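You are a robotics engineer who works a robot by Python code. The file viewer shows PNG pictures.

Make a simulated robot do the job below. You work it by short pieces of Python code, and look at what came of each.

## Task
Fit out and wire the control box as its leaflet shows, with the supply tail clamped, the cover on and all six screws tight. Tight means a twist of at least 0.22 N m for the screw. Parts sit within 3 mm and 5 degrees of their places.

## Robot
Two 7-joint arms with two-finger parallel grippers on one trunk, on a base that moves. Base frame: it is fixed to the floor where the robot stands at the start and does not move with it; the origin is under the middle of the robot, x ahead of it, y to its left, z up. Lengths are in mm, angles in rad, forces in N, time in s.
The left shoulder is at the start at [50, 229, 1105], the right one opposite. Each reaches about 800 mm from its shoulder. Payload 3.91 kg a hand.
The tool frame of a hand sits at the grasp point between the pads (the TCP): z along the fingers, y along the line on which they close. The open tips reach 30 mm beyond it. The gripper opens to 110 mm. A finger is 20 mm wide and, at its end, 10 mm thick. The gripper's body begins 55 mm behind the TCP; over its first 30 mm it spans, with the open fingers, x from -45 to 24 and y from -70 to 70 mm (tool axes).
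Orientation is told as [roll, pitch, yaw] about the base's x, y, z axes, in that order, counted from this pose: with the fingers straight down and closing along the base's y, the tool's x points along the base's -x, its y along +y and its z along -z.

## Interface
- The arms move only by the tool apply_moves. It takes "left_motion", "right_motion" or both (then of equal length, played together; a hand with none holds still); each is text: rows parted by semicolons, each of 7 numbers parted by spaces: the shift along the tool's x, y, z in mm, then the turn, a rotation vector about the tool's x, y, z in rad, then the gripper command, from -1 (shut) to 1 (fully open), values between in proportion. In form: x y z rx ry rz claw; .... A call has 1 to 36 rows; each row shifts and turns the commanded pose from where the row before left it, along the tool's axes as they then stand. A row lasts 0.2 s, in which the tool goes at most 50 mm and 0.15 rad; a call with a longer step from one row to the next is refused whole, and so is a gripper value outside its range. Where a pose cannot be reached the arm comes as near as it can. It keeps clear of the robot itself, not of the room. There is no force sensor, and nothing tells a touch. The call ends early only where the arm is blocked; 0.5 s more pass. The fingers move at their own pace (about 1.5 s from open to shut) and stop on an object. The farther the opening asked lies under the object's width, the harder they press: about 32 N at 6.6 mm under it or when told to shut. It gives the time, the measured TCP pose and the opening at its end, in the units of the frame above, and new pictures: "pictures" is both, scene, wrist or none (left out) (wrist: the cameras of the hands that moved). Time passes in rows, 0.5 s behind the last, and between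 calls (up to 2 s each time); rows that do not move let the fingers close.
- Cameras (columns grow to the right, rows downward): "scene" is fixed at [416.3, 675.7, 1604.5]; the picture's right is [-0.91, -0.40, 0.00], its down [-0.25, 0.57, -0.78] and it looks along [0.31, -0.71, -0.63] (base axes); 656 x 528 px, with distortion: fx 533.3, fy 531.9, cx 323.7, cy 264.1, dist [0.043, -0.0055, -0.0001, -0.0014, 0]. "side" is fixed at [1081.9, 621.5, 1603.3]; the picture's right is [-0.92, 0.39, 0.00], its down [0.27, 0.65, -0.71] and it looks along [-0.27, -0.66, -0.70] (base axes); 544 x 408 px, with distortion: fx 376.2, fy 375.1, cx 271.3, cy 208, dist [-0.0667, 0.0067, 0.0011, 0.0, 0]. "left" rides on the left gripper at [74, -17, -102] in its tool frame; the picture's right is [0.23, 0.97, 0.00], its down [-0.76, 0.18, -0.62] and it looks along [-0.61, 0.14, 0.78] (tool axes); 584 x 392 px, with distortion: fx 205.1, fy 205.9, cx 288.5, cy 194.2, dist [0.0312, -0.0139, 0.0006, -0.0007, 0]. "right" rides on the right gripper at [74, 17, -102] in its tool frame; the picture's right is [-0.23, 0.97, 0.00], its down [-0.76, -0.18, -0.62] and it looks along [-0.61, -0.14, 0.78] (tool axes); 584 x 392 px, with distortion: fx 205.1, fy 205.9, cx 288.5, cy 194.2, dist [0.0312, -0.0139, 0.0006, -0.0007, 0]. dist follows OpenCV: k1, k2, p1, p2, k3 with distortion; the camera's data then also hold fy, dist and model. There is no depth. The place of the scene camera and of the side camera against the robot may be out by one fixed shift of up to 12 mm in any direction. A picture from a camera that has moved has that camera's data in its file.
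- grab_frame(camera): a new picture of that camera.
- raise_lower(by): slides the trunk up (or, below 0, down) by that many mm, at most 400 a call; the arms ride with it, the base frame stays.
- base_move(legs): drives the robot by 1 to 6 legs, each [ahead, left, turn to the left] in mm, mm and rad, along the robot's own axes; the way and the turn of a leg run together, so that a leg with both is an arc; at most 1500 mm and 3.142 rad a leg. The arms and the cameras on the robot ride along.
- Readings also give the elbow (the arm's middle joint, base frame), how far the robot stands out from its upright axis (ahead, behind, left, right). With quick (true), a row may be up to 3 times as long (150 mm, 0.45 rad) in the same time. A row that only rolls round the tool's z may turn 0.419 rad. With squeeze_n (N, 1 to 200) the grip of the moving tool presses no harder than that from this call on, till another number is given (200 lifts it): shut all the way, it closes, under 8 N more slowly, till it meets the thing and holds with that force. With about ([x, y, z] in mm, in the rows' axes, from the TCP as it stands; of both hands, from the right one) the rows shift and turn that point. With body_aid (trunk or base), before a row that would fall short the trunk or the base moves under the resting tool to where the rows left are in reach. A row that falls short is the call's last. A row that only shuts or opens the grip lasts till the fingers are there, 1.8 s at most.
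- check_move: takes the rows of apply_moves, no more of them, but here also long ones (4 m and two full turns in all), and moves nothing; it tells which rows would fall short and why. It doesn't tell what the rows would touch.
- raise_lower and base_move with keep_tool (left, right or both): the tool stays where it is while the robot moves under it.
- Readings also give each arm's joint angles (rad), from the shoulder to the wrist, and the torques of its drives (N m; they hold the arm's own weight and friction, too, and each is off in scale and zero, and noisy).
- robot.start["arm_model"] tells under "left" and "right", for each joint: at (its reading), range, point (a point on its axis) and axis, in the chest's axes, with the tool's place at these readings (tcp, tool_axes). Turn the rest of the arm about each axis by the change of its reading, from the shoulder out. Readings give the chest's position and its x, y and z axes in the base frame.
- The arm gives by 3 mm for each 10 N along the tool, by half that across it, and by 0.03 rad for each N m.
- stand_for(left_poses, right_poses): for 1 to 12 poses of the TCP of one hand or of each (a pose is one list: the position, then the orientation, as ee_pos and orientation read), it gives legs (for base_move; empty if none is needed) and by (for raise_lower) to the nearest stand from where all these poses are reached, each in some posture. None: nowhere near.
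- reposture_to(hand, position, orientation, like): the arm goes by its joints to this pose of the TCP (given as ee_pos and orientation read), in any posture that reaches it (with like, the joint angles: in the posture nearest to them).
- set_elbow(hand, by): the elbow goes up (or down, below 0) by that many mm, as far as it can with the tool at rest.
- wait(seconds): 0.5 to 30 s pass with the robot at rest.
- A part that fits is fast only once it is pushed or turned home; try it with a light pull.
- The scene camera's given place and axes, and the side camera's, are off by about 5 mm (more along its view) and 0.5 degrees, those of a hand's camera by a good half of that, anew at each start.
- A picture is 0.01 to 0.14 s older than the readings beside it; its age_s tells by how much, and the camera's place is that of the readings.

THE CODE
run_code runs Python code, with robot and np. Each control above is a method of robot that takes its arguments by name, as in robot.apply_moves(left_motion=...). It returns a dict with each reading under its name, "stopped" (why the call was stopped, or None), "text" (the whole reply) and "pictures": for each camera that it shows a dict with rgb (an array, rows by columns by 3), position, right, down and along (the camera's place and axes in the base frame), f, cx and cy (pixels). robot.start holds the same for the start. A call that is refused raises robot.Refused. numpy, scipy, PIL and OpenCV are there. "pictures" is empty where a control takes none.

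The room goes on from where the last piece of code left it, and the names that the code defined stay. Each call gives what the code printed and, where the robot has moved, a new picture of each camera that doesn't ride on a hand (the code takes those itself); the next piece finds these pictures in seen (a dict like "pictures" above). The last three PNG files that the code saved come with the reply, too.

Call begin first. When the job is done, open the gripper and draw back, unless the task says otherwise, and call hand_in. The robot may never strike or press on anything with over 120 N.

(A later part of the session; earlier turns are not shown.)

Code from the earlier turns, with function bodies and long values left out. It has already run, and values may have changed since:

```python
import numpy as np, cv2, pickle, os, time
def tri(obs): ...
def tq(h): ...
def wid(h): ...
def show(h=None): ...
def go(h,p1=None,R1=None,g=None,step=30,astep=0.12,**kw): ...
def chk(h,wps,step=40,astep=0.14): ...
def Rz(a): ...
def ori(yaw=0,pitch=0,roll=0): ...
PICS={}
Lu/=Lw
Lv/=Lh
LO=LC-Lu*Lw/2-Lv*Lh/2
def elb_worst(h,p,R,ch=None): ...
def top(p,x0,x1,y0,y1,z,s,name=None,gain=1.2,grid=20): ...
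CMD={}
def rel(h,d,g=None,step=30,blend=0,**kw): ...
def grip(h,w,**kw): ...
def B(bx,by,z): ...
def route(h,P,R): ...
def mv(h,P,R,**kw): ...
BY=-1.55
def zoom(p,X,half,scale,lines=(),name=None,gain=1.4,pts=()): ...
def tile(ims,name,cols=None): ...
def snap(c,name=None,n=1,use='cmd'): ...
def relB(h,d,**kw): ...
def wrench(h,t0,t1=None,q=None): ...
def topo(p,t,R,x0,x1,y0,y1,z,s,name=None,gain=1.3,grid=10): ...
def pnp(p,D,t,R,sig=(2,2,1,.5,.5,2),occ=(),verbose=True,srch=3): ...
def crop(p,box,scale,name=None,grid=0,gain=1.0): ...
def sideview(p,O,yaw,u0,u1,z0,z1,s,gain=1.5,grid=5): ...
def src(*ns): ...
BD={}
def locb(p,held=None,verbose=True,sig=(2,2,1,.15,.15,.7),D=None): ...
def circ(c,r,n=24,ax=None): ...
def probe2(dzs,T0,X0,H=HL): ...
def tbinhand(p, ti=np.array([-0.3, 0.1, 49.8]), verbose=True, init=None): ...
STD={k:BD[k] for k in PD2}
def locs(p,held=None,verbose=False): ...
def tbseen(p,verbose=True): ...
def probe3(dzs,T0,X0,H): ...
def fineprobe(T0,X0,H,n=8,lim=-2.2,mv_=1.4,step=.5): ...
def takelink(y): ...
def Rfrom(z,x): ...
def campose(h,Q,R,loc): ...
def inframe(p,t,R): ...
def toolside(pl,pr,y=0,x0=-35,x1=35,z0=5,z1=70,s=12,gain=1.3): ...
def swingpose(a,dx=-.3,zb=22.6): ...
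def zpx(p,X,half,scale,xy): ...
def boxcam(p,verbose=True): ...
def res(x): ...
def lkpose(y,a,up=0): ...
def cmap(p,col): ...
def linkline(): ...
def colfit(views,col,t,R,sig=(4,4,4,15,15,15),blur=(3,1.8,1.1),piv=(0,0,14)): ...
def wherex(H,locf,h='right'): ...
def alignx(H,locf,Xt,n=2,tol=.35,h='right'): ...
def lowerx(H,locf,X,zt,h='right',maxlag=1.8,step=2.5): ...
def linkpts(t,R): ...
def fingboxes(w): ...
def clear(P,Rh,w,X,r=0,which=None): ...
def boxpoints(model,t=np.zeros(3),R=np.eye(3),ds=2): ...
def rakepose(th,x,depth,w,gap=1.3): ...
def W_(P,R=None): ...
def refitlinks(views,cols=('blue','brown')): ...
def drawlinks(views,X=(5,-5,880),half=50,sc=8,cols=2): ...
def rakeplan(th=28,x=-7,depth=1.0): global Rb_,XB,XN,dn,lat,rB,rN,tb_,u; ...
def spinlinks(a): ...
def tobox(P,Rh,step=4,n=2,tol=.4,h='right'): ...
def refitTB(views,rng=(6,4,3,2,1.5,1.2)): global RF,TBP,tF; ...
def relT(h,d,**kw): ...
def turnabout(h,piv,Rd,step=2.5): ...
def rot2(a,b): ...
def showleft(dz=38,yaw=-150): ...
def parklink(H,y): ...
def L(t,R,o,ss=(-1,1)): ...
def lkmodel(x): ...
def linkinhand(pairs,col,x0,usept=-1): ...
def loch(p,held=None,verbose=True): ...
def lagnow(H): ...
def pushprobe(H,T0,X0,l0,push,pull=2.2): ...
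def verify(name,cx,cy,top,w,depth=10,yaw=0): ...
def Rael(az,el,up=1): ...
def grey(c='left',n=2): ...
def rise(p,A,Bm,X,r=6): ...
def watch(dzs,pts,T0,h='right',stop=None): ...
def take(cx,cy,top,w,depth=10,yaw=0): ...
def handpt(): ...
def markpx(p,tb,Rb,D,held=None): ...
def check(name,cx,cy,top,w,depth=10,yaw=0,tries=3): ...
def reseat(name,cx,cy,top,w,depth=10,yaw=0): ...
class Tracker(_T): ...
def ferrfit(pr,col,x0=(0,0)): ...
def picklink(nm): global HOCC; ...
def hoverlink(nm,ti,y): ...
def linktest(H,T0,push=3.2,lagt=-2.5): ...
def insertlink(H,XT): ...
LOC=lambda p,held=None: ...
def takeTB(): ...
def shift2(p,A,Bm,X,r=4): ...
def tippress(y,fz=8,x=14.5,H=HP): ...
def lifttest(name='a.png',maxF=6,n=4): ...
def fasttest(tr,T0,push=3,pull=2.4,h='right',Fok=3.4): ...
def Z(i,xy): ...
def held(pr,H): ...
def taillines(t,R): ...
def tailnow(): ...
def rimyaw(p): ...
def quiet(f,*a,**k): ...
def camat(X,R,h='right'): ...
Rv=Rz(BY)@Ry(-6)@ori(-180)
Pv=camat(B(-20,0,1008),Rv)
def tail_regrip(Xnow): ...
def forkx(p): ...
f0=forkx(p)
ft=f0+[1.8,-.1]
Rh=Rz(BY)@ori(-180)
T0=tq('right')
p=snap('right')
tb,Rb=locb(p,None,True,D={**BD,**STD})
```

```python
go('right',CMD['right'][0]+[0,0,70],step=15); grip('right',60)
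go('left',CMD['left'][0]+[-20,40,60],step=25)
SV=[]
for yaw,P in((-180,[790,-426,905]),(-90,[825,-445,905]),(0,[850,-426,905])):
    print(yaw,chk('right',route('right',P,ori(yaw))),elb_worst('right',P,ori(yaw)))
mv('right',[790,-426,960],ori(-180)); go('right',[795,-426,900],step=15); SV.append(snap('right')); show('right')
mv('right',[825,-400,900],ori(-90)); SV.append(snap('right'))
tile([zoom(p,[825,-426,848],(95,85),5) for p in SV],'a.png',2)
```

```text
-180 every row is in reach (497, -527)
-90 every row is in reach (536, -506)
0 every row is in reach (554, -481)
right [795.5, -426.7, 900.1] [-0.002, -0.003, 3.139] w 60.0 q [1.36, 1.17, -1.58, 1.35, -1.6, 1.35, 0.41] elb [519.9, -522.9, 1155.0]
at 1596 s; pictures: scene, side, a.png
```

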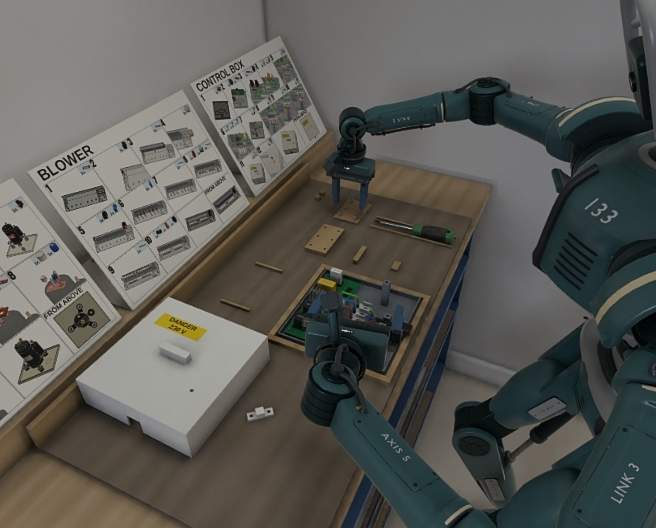

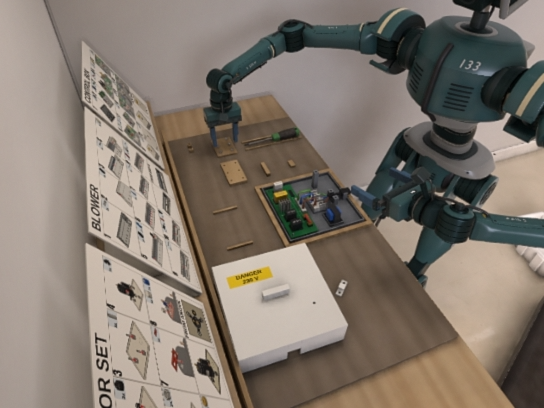

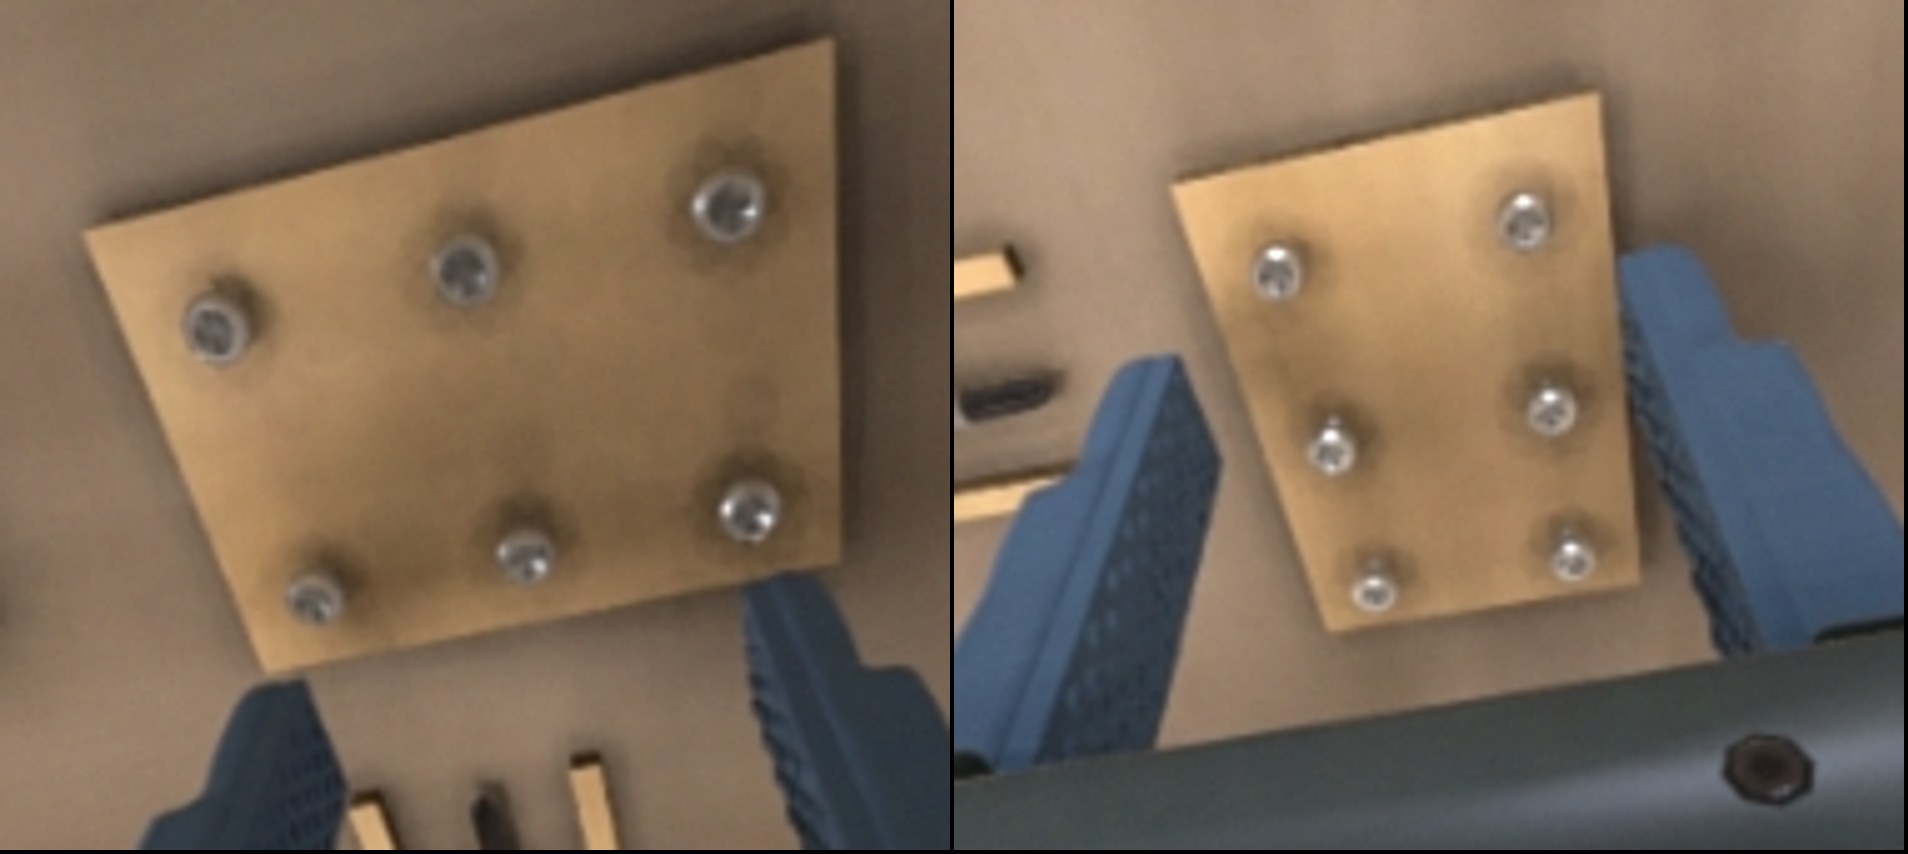

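```python
def Z(i,xy): return (SV[i],zpx(SV[i],[825,-426,848],(95,85),5,xy))
o={'fl':[Z(0,(214,329)),Z(1,(1524-954,223))],'fm':[Z(0,(464,270)),Z(1,(1550-954,411))],'fr':[Z(0,(728,208)),Z(1,(1572-954,560))],
'nl':[Z(0,(314,601)),Z(1,(1277-954,273))],'nm':[Z(0,(524,559)),Z(1,(1330-954,452))],'nr':[Z(0,(750,512)),Z(1,(1373-954,595))],
'c1':[Z(0,(84,232)),Z(1,(1600-954,92))],'c2':[Z(0,(834,38)),Z(1,(1640-954,583))],'c3':[Z(0,(840,561)),Z(1,(1330-954,632))],'c4':[Z(0,(269,673)),Z(1,(1171-954,184))]}
SP={}
for k,v in o.items(): r=tri(v); SP[k]=r[0]; print(k,r[0].round(2),r[1])
Rs=Rael(-100,35,up=-1); cam=np.array([815,-392+75,885.]); Ps=camat(cam,Rs); print(Ps,Rs.round(2))
Rs=Rael(-90,20); cam=np.array([825,-392+120,950.]); Ps=camat(cam,Rs); print(Ps,chk('right',route('right',Ps,Rs)))
```

```text
fl [ 845.69 -393.6   845.52] [0.93, 0.71]
fm [ 844.81 -428.68  845.14] [1.11, 0.73]
fr [ 844.01 -463.38  845.78] [1.56, 0.89]
nl [ 805.65 -392.79  845.59] [0.75, 0.71]
nm [ 804.93 -427.43  846.37] [0.59, 0.48]
nr [ 804.25 -462.42  846.76] [0.46, 0.33]
c1 [ 859.83 -379.2   838.58] [1.52, 1.14]
c2 [ 857.37 -478.93  838.68] [1.45, 0.72]
c3 [ 790.63 -476.54  840.26] [0.87, 0.64]
c4 [ 791.91 -377.81  838.1 ] [0.83, 0.88]
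[ 776.37891649 -438.13195055  887.11245477] [[ 0.1   0.98 -0.14]
 [ 0.56 -0.17 -0.81]
 [-0.82  0.   -0.57]]
[ 842.         -342.53915671  845.57669144] every row is in reach
at 1596 s; pictures: scene, side
```

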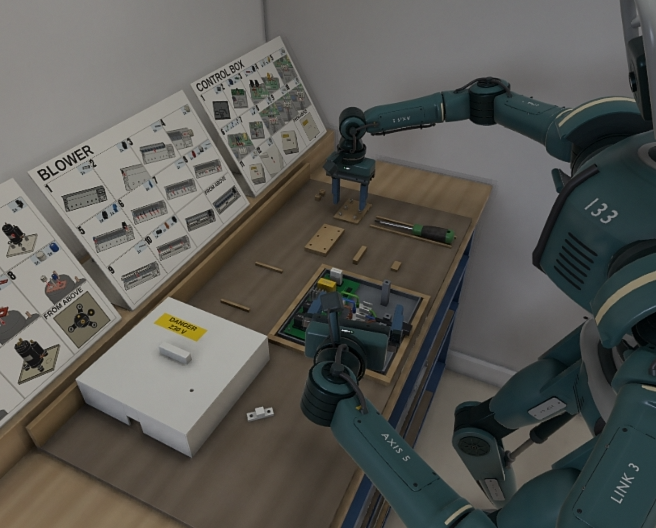

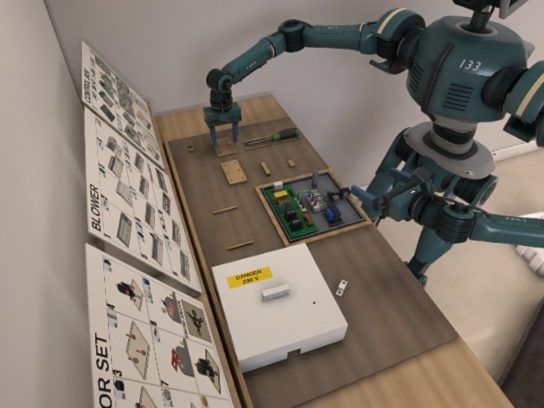

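```python
Rs=Rael(-90,40,up=-1); cam=np.array([812,-392+70,890.]); Ps=camat(cam,Rs); print(Ps)
print(chk('right',[(Ps+[0,0,60],Rs),(Ps,Rs)]),elb_worst('right',Ps,Rs))
go('right',CMD['right'][0]+[0,0,70],step=20)
r=mv('right',Ps+[0,0,60],Rs); show('right')
if r is not None:
    go('right',Ps,Rs,step=10); p=snap('right'); SV.append(p); zoom(p,[825,-410,843],(110,60),8,name='a.png',gain=1.3)
```

```text
[ 795.         -447.70281631  881.1229526 ]
every row is in reach (504, -465)
right [795.5, -448.3, 941.1] [0.003, -0.876, -1.571] w 60.0 q [1.52, 0.94, -1.88, 1.43, -2.2, 1.83, -0.82] elb [569.8, -474.6, 1166.0]
at 1601 s; pictures: scene, side, a.png
```

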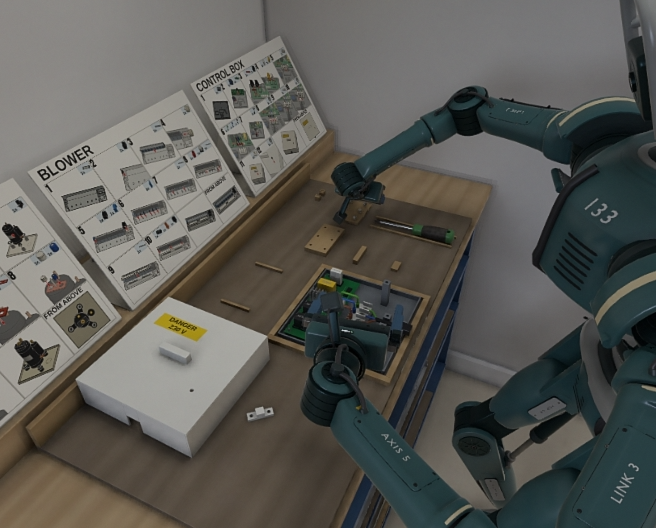

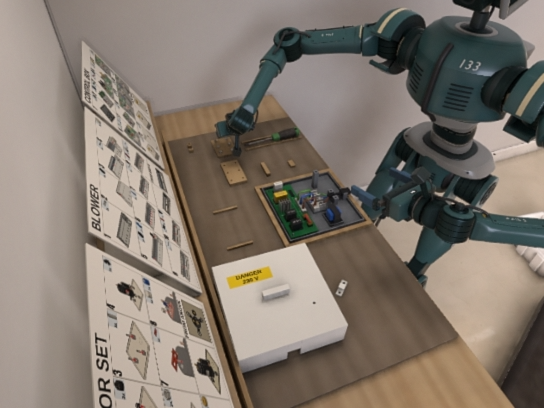

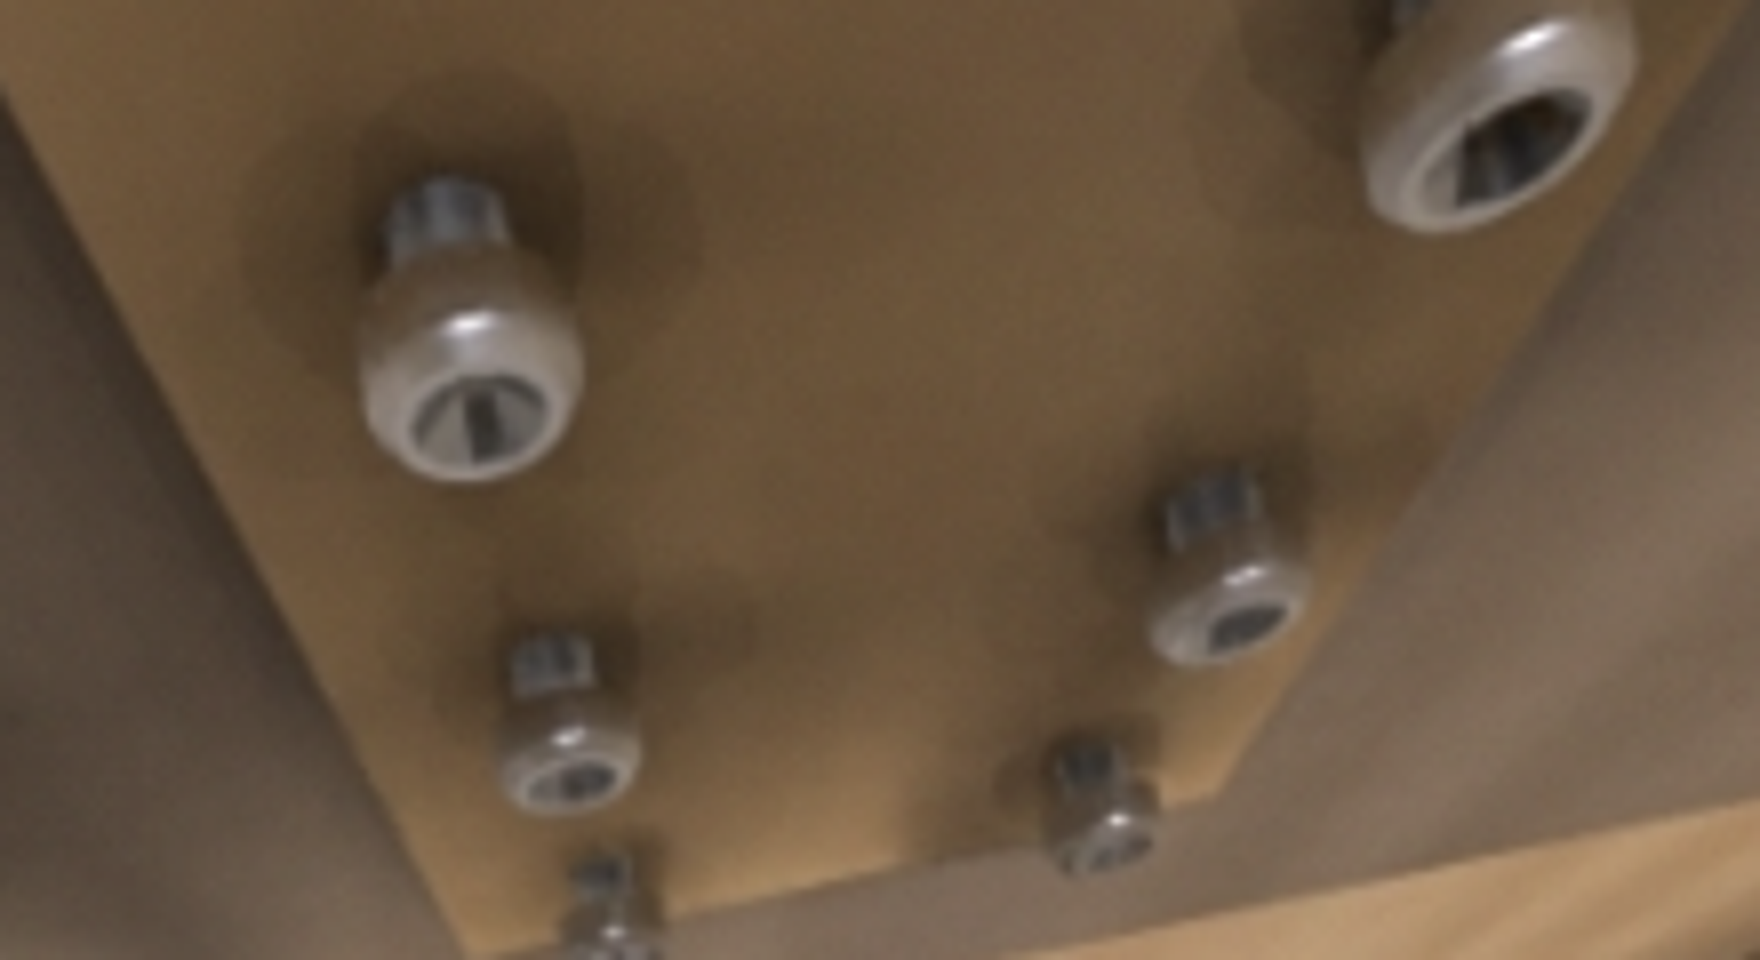

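```python
im1=sideview(p,SP['nl'],0,-10,10,830,852,40,gain=1.6,grid=2)
Rs=Rael(-90,50,up=-1); cam=np.array([806,-392+42,897.]); Ps=camat(cam,Rs); print(Ps, 'tip z',(Ps+Rs@[10,0,29])[2])
go('right',Ps+[0,0,15],Rs,step=8); p2=snap('right'); SV.append(p2)
im2=topo(p2,SP['nl']*[1,1,0],np.eye(3),-10,10,-10,10,846,44,gain=1.6,grid=2)
tile([im1,im2],'a.png',2)
```

```text
[ 789.         -472.25162498  866.42974992] tip z 837.7865849713523
at 1602 s; pictures: scene, side, a.png
```

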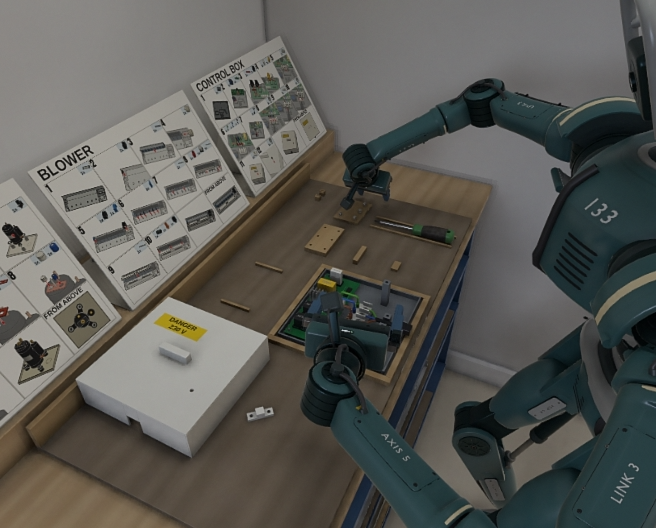

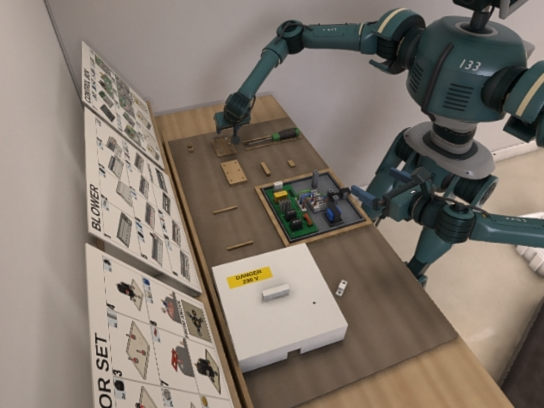

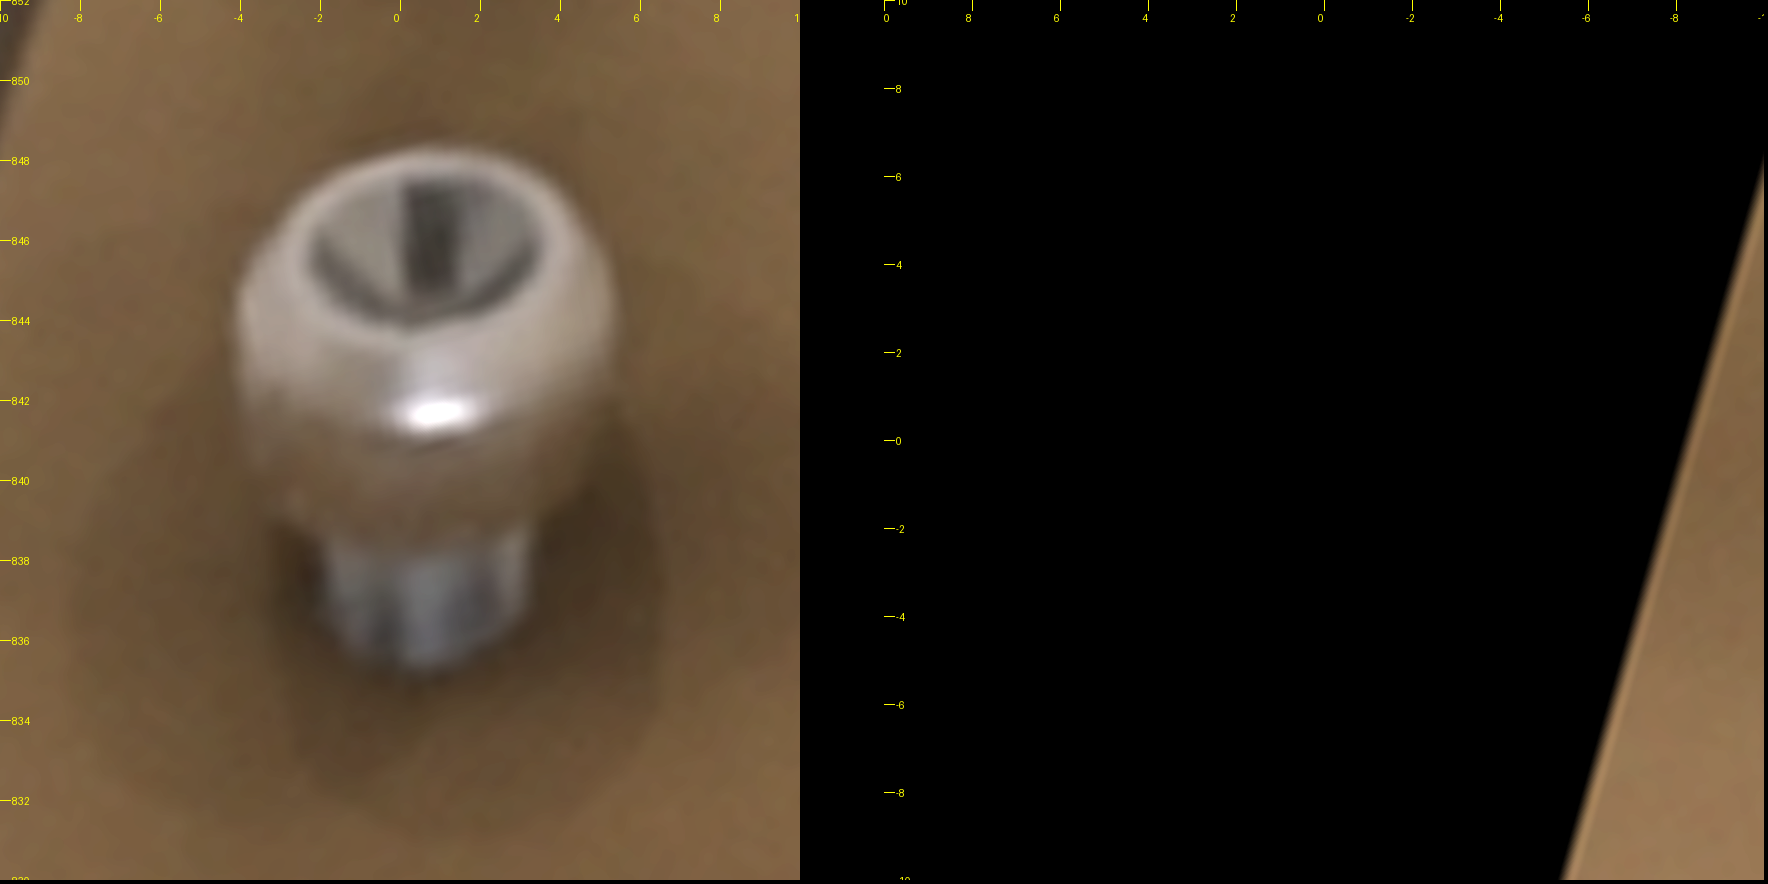

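```python
rel('right',[0,0,70],step=15)
DV=[]
mv('right',[680,-425,950],ori(-90)); DV.append(snap('right')); show('right')
mv('right',[720,-440,900],ori(-90)); DV.append(snap('right'))
mv('right',[620,-440,920],ori(-90)); DV.append(snap('right'))
im=[top(DV[0],530,780,-440,-360,850,5,grid=10).rotate(90,expand=True)]
print(list(PICS)[:200])
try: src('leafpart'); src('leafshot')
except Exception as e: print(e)
tile([crop(p,(100,0,484,300),2.5,gain=1.3) for p in DV],'a.png',2)
```

```text
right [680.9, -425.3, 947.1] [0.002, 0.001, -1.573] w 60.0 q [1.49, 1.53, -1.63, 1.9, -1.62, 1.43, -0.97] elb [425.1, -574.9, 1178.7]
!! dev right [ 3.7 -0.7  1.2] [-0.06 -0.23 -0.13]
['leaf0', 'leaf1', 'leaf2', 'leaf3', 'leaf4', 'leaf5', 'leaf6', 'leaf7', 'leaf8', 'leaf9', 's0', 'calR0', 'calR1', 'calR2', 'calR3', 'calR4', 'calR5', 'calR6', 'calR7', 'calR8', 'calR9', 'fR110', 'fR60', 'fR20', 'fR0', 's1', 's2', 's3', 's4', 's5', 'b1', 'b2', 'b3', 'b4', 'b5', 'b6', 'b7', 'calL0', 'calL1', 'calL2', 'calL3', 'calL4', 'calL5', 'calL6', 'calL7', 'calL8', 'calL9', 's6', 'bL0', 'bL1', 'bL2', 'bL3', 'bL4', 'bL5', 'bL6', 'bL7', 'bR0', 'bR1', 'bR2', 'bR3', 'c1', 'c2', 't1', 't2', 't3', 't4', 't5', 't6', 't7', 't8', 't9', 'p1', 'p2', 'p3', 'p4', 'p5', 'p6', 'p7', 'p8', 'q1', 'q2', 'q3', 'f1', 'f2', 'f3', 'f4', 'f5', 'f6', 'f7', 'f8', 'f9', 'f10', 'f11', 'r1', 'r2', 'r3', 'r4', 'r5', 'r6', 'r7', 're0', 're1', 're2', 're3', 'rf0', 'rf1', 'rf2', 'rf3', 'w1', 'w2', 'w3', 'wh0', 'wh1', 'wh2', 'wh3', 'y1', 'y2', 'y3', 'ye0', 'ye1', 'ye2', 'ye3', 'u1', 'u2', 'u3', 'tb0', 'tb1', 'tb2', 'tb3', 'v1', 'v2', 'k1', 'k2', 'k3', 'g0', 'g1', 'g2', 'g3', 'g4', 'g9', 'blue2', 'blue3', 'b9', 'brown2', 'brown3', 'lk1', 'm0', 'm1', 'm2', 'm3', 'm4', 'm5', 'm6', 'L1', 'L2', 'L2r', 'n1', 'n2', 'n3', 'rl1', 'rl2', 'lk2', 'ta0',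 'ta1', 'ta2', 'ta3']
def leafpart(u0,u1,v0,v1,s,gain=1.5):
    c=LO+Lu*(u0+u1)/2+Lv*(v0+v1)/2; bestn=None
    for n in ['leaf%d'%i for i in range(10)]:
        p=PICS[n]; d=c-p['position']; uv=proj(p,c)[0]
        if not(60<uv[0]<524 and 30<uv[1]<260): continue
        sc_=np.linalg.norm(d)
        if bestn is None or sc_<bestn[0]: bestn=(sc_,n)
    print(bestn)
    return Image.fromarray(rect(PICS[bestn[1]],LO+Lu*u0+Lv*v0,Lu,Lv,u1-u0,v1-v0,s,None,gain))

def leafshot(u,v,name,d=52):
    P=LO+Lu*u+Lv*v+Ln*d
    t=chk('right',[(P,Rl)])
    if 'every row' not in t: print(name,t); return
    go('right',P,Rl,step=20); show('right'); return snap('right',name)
at 1609 s; pictures: scene, side, a.png
```

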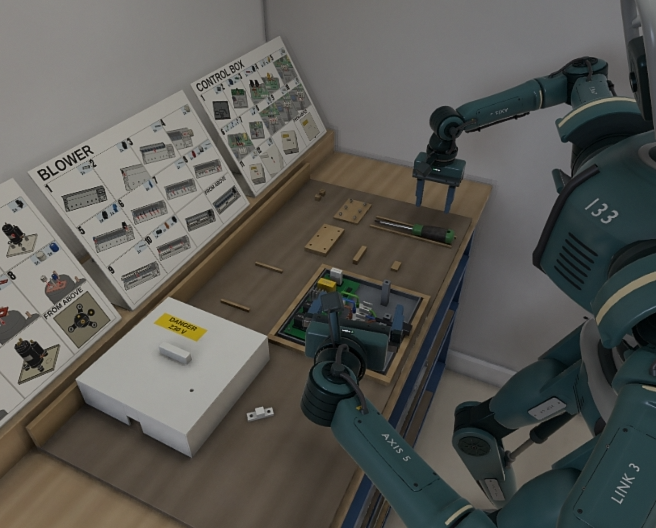

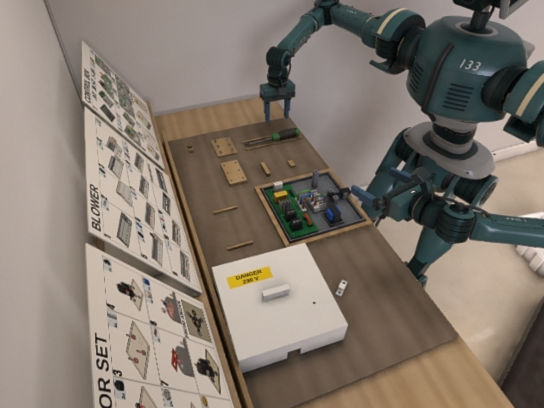

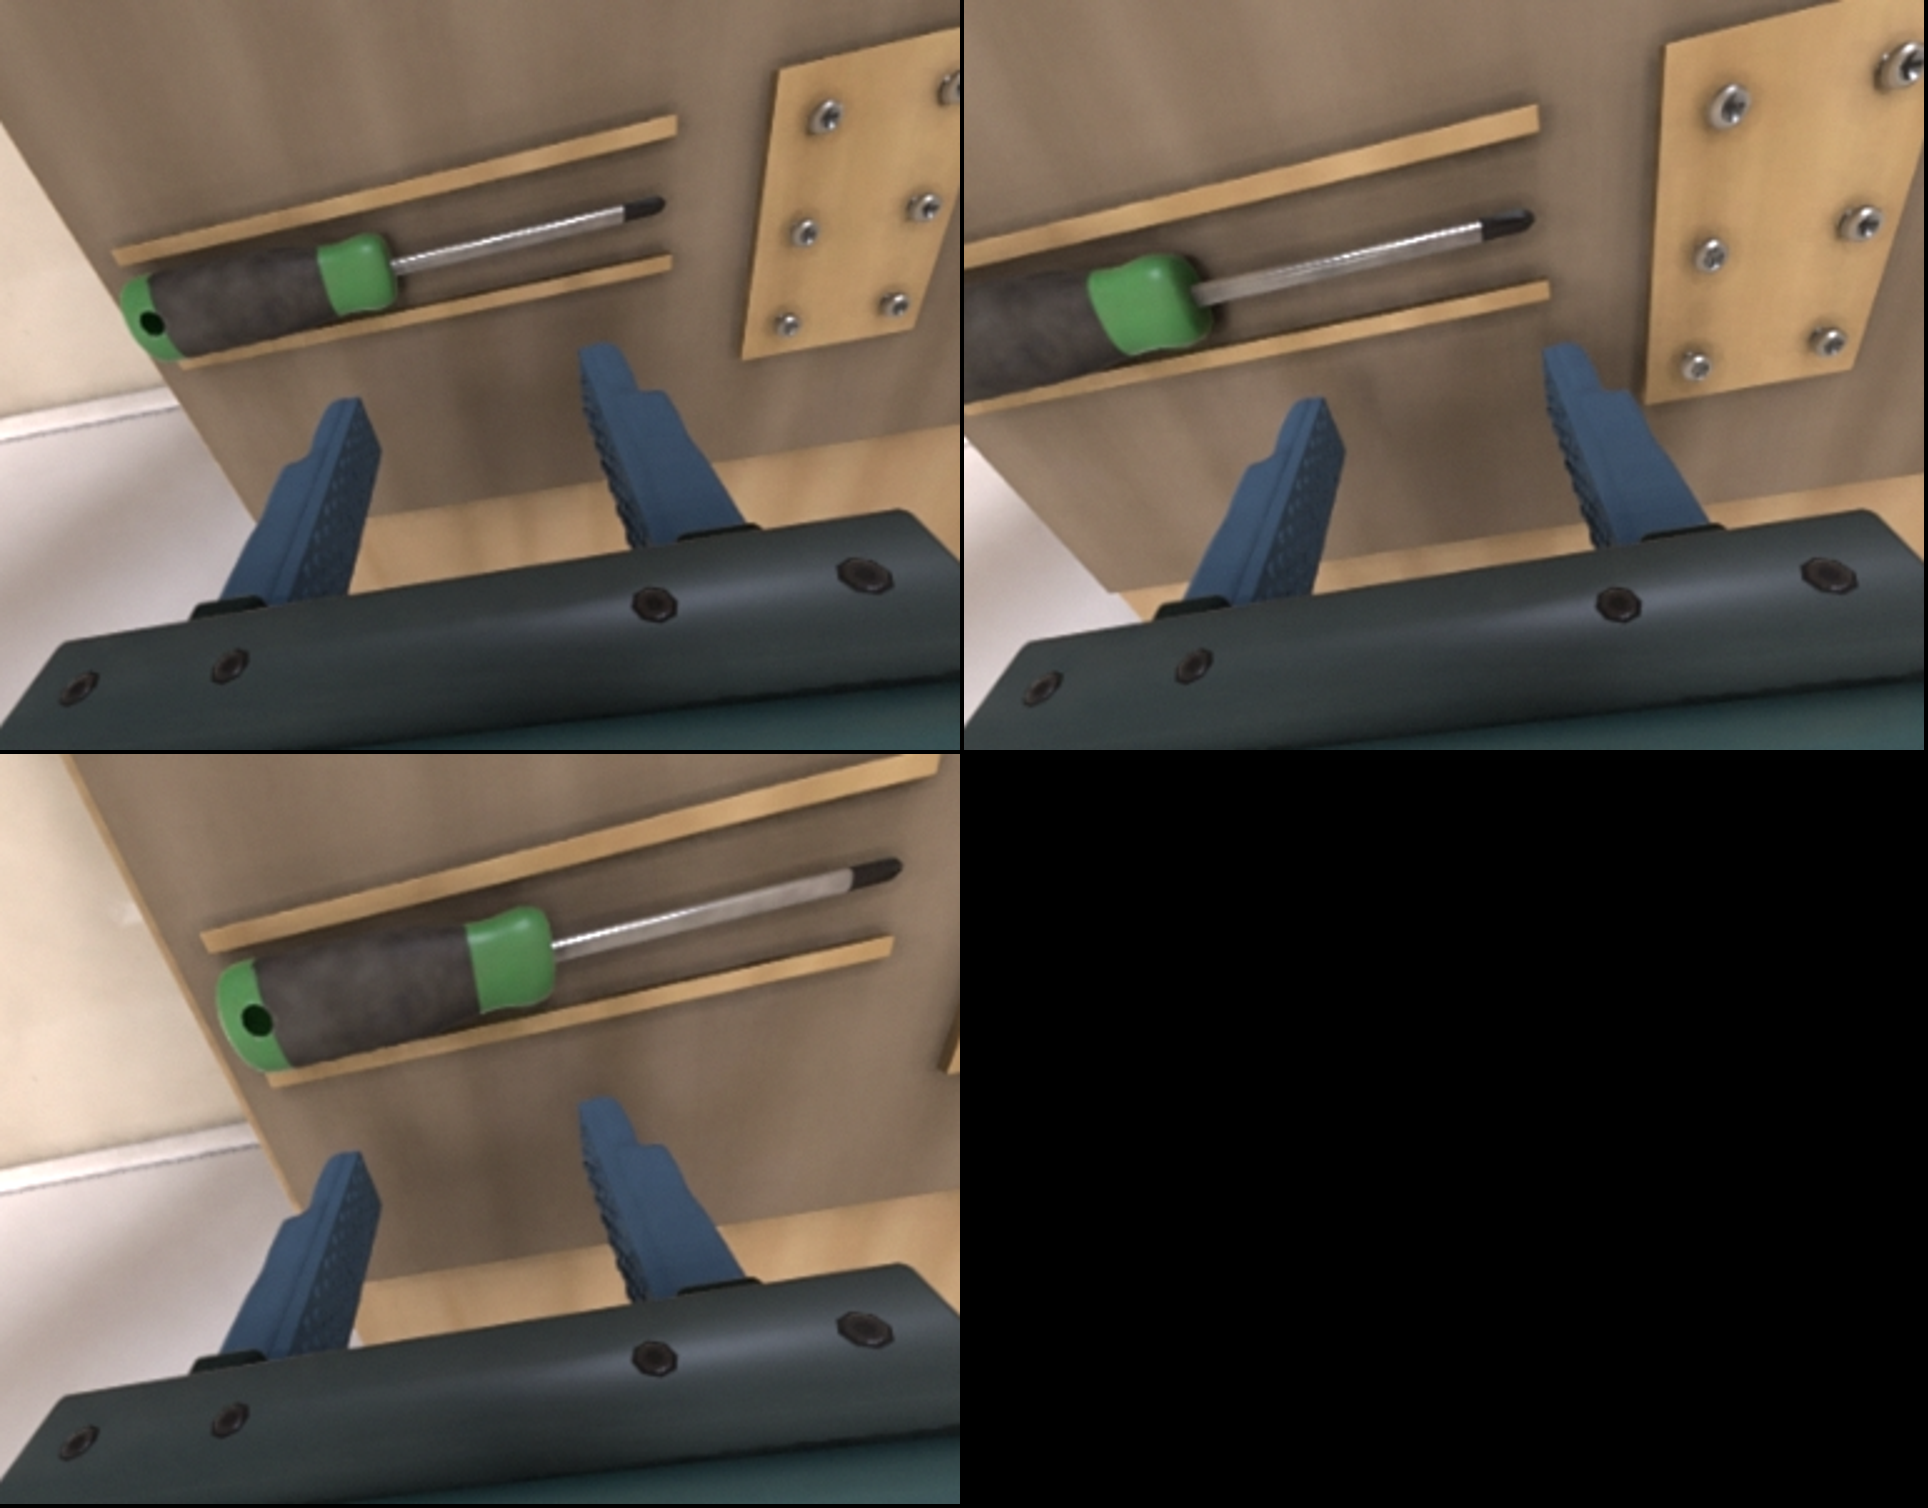

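```python
print(LO,Lu,Lv)
tile([crop(PICS['leaf%d'%i],(60,0,524,300),1.3,gain=1.3) for i in range(1,10)],'a.png',3)
```

```text
[1189.925 -319.35  1160.025] [-0.03468394 -0.9993388  -0.01090767] [-0.50063351  0.05093991 -0.86415926]
at 1609 s; pictures: a.png
```

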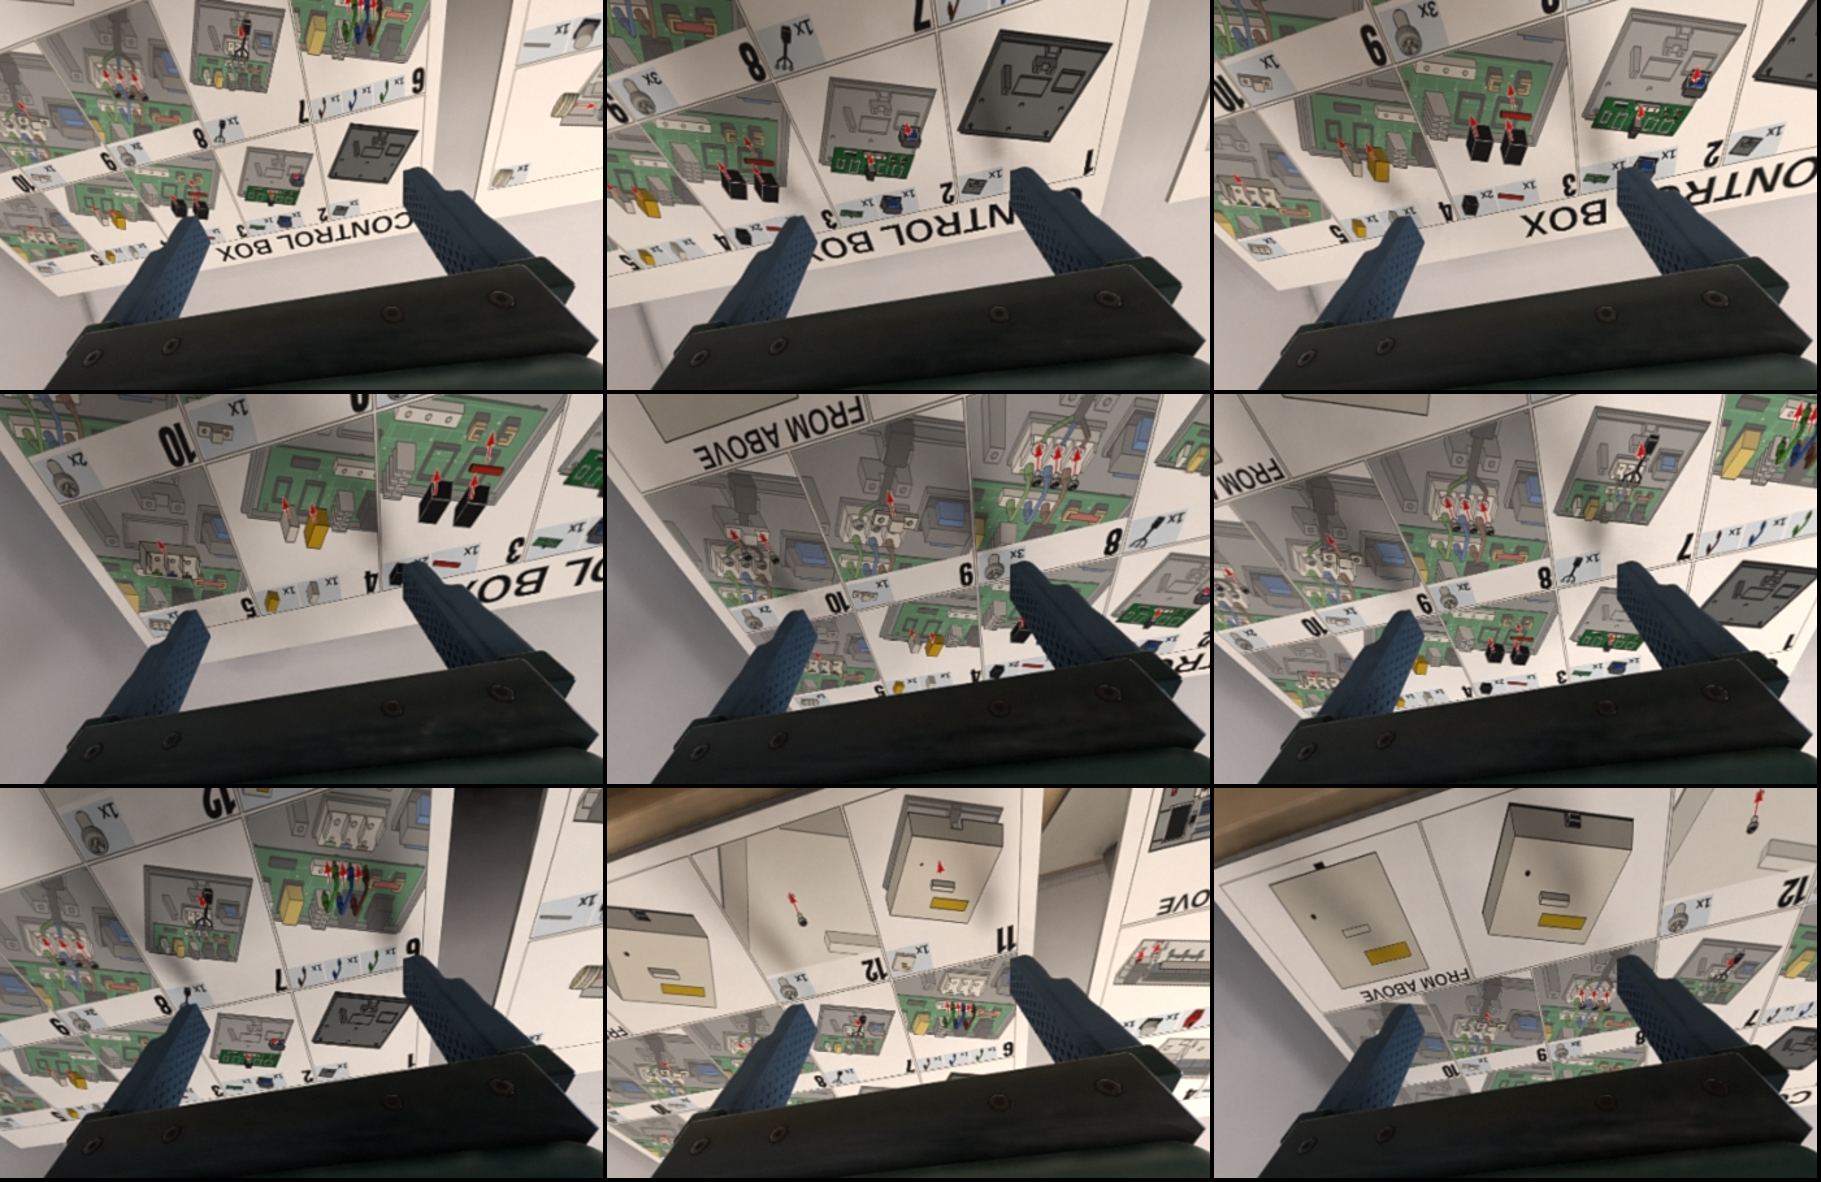

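```python
SH0=np.array([824.9,-428.05,845.8]); RS=Rz(-1.3)
SCR={'nl':(-20,35),'nm':(-20,0),'nr':(-20,-35),'fl':(20,35),'fm':(20,0),'fr':(20,-35)}
def scr(k): return SH0+RS@np.r_[SCR[k],0]
Rp=ori(-181.3)
go('right',[700,-420,950],step=20); mv('right',scr('nl')+[0,0,80],Rp); grip('right',22)
go('right',scr('nl')+[0,0,29+12],Rp,step=10); p=snap('right')
def greymap(p):
    a=p['rgb'].astype(np.float32); return (a[...,2]+2)/(a[...,0]+2)
q=dict(p); q['rgb']=np.repeat(np.clip((greymap(p)-.4)*400,0,255)[...,None],3,2).astype(np.uint8)
L_=[(circ(scr(k),3.4),(255,0,255)) for k in SCR]
tile([zoom(x,scr('nl')+[20,-15,0],(75,75),6,lines=L_,gain=g) for x,g in((p,1.4),(q,1))],'a.png',2)
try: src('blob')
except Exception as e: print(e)
```

```text
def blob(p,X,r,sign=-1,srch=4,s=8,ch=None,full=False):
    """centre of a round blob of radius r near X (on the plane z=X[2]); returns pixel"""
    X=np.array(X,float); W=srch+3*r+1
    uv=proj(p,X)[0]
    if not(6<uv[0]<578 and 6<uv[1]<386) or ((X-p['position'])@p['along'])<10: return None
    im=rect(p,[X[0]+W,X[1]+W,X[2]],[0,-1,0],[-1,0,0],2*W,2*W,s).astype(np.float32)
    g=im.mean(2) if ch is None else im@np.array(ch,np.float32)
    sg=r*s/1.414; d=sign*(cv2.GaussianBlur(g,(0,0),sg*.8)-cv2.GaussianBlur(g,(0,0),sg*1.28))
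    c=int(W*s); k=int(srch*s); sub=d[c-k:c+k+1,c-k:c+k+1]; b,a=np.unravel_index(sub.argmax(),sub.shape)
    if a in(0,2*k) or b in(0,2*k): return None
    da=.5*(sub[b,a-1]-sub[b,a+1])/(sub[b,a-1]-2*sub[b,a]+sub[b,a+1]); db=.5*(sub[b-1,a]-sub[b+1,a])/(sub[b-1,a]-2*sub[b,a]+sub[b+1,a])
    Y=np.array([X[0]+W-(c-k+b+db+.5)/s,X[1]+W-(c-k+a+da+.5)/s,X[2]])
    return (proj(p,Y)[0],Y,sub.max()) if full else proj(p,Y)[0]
at 1616 s; pictures: scene, side, a.png
```

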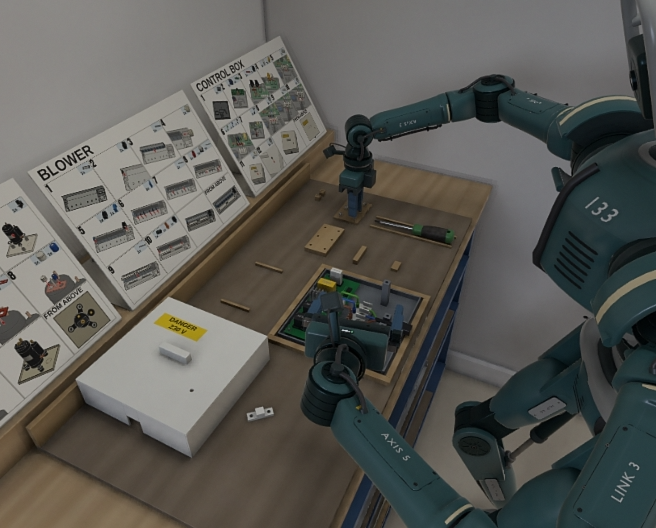

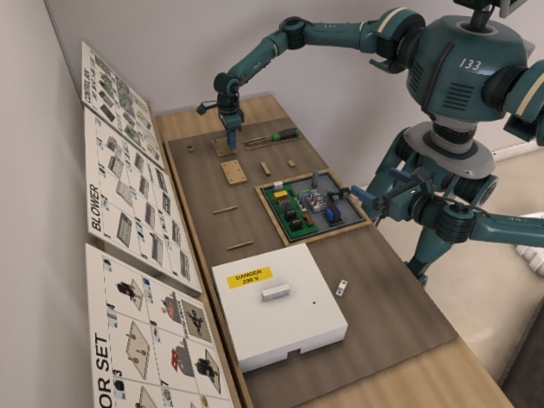

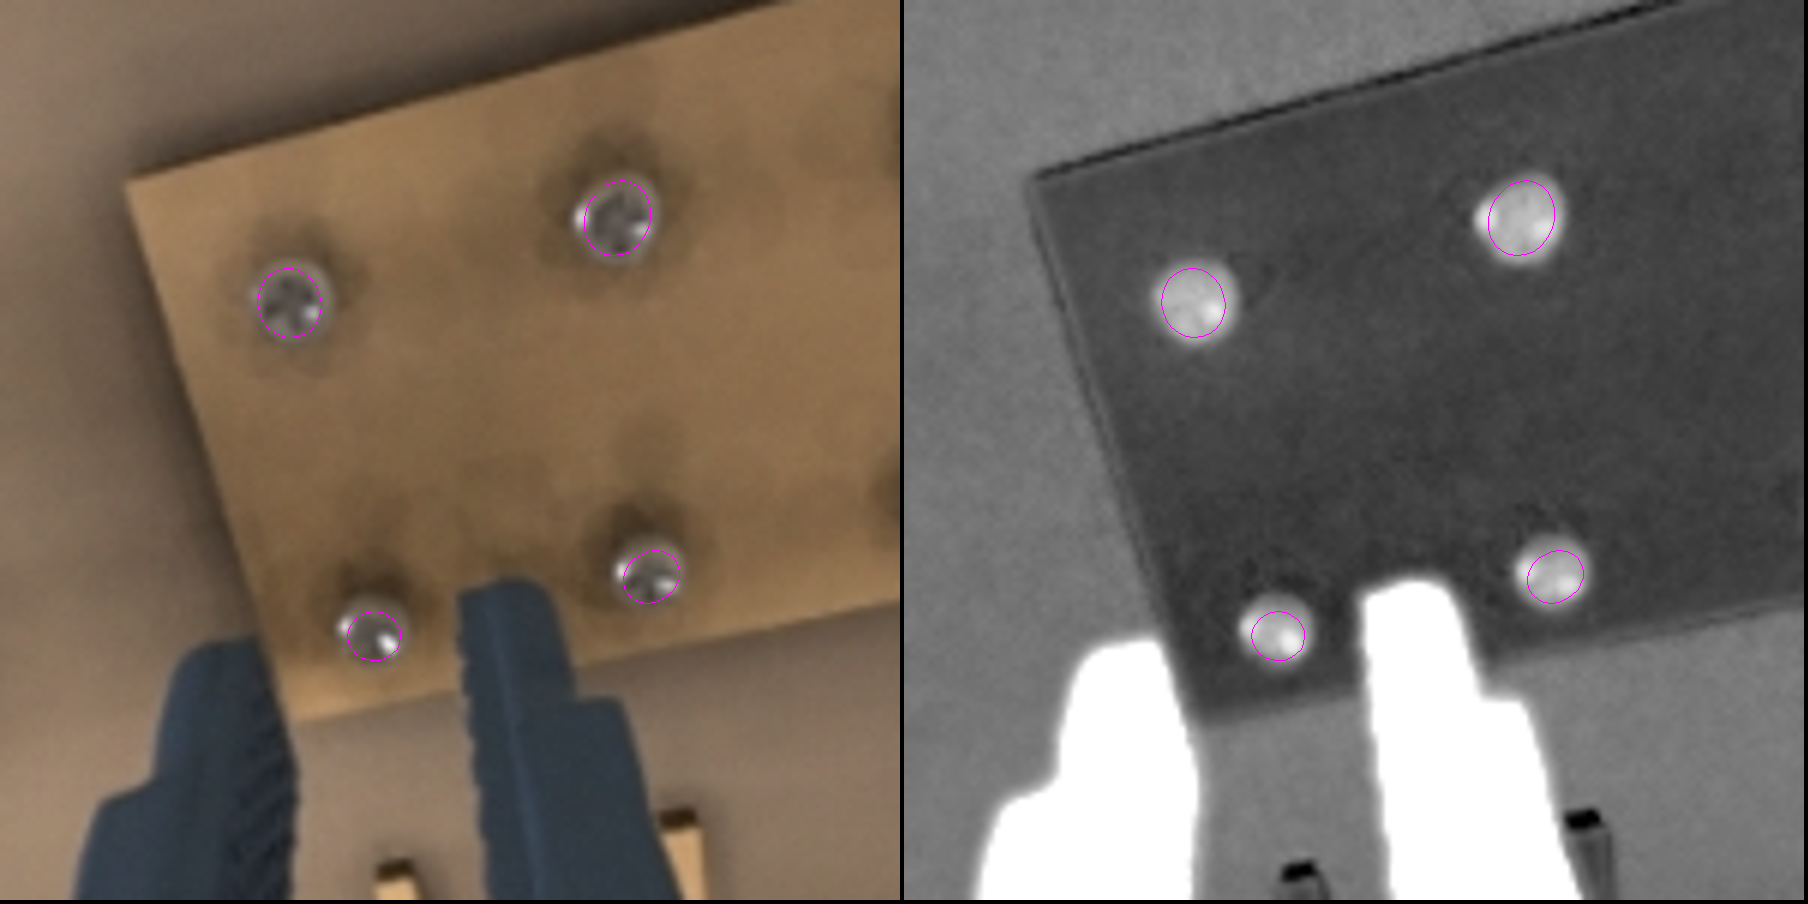

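```python
LEFT_=list(SCR)
def greypic(p):
    q=dict(p); q['rgb']=np.repeat(np.clip((greymap(p)-.4)*400,0,210)[...,None],3,2).astype(np.uint8); return q
def holder(p,verbose=True):
    D={k:(np.r_[SCR[k],-.9],4.2,1,None) for k in LEFT_}
    return pnp(greypic(p),D,SH0,RS,sig=(2,2,1,.1,.1,.3),verbose=verbose)
def screwtool(k,verbose=True):
    p=snap('right'); t,R=holder(p,verbose); X=p['Rt'].T@(t+R@np.r_[SCR[k],0]-p['tcp']); 
    if verbose: print('head top in tool',X.round(2))
    return p,X
def servo_screw(k,tgt,n=3,tol=.25):
    for i in range(n+1):
        p,X=screwtool(k); d=X-np.array(tgt,float)
        if i==n or np.abs(d).max()<tol: break
        relT('right',d*(1 if i==0 else .8),step=3)
    return p,X
grip('right',17)
p,X=servo_screw('nl',[0,.25,33],n=1)
p,X=servo_screw('nl',[0,.25,25.3],n=3)
grip('right',0,squeeze_n=15); robot.wait(seconds=.5); print(wid('right')); p1=snap('right')
rel('right',[0,0,5],step=2); rel('right',[0,0,20],step=6); p2=snap('right'); print(wid('right'))
tile([zoom(x,x['tcp']+x['Rt']@[0,0,28],(35,35),9,gain=1.5) for x in(p,p1,p2)],'a.png',3)
```

```text
pnp 6 marks, shift [-0.91 -0.52 -0.15  0.01 -0.03 -0.33] max res 1.16 ['nl']
head top in tool [-0.66  0.81 41.36]
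pnp 6 marks, shift [-0.7  -1.26 -0.7  -0.01 -0.02 -0.4 ] max res 1.26 ['nl']
head top in tool [ 0.09  0.86 33.45]
pnp 6 marks, shift [-0.7  -1.26 -0.75 -0.   -0.03 -0.37] max res 1.19 ['nl']
head top in tool [ 0.07  0.87 33.5 ]
pnp 6 marks, shift [-0.68 -0.62 -0.38 -0.02 -0.   -0.18] max res 1.04 ['nl']
head top in tool [-0.15 -0.14 24.98]
pnp 6 marks, shift [-0.85 -0.55  0.02 -0.03 -0.   -0.14] max res 1.1 ['nl']
head top in tool [-0.23  0.07 24.8 ]
pnp 6 marks, shift [-1.02 -0.56 -0.   -0.02  0.   -0.12] max res 1.14 ['nl']
head top in tool [-0.16  0.08 25.2 ]
8.2
8.1
at 1622 s; pictures: scene, side, a.png
```

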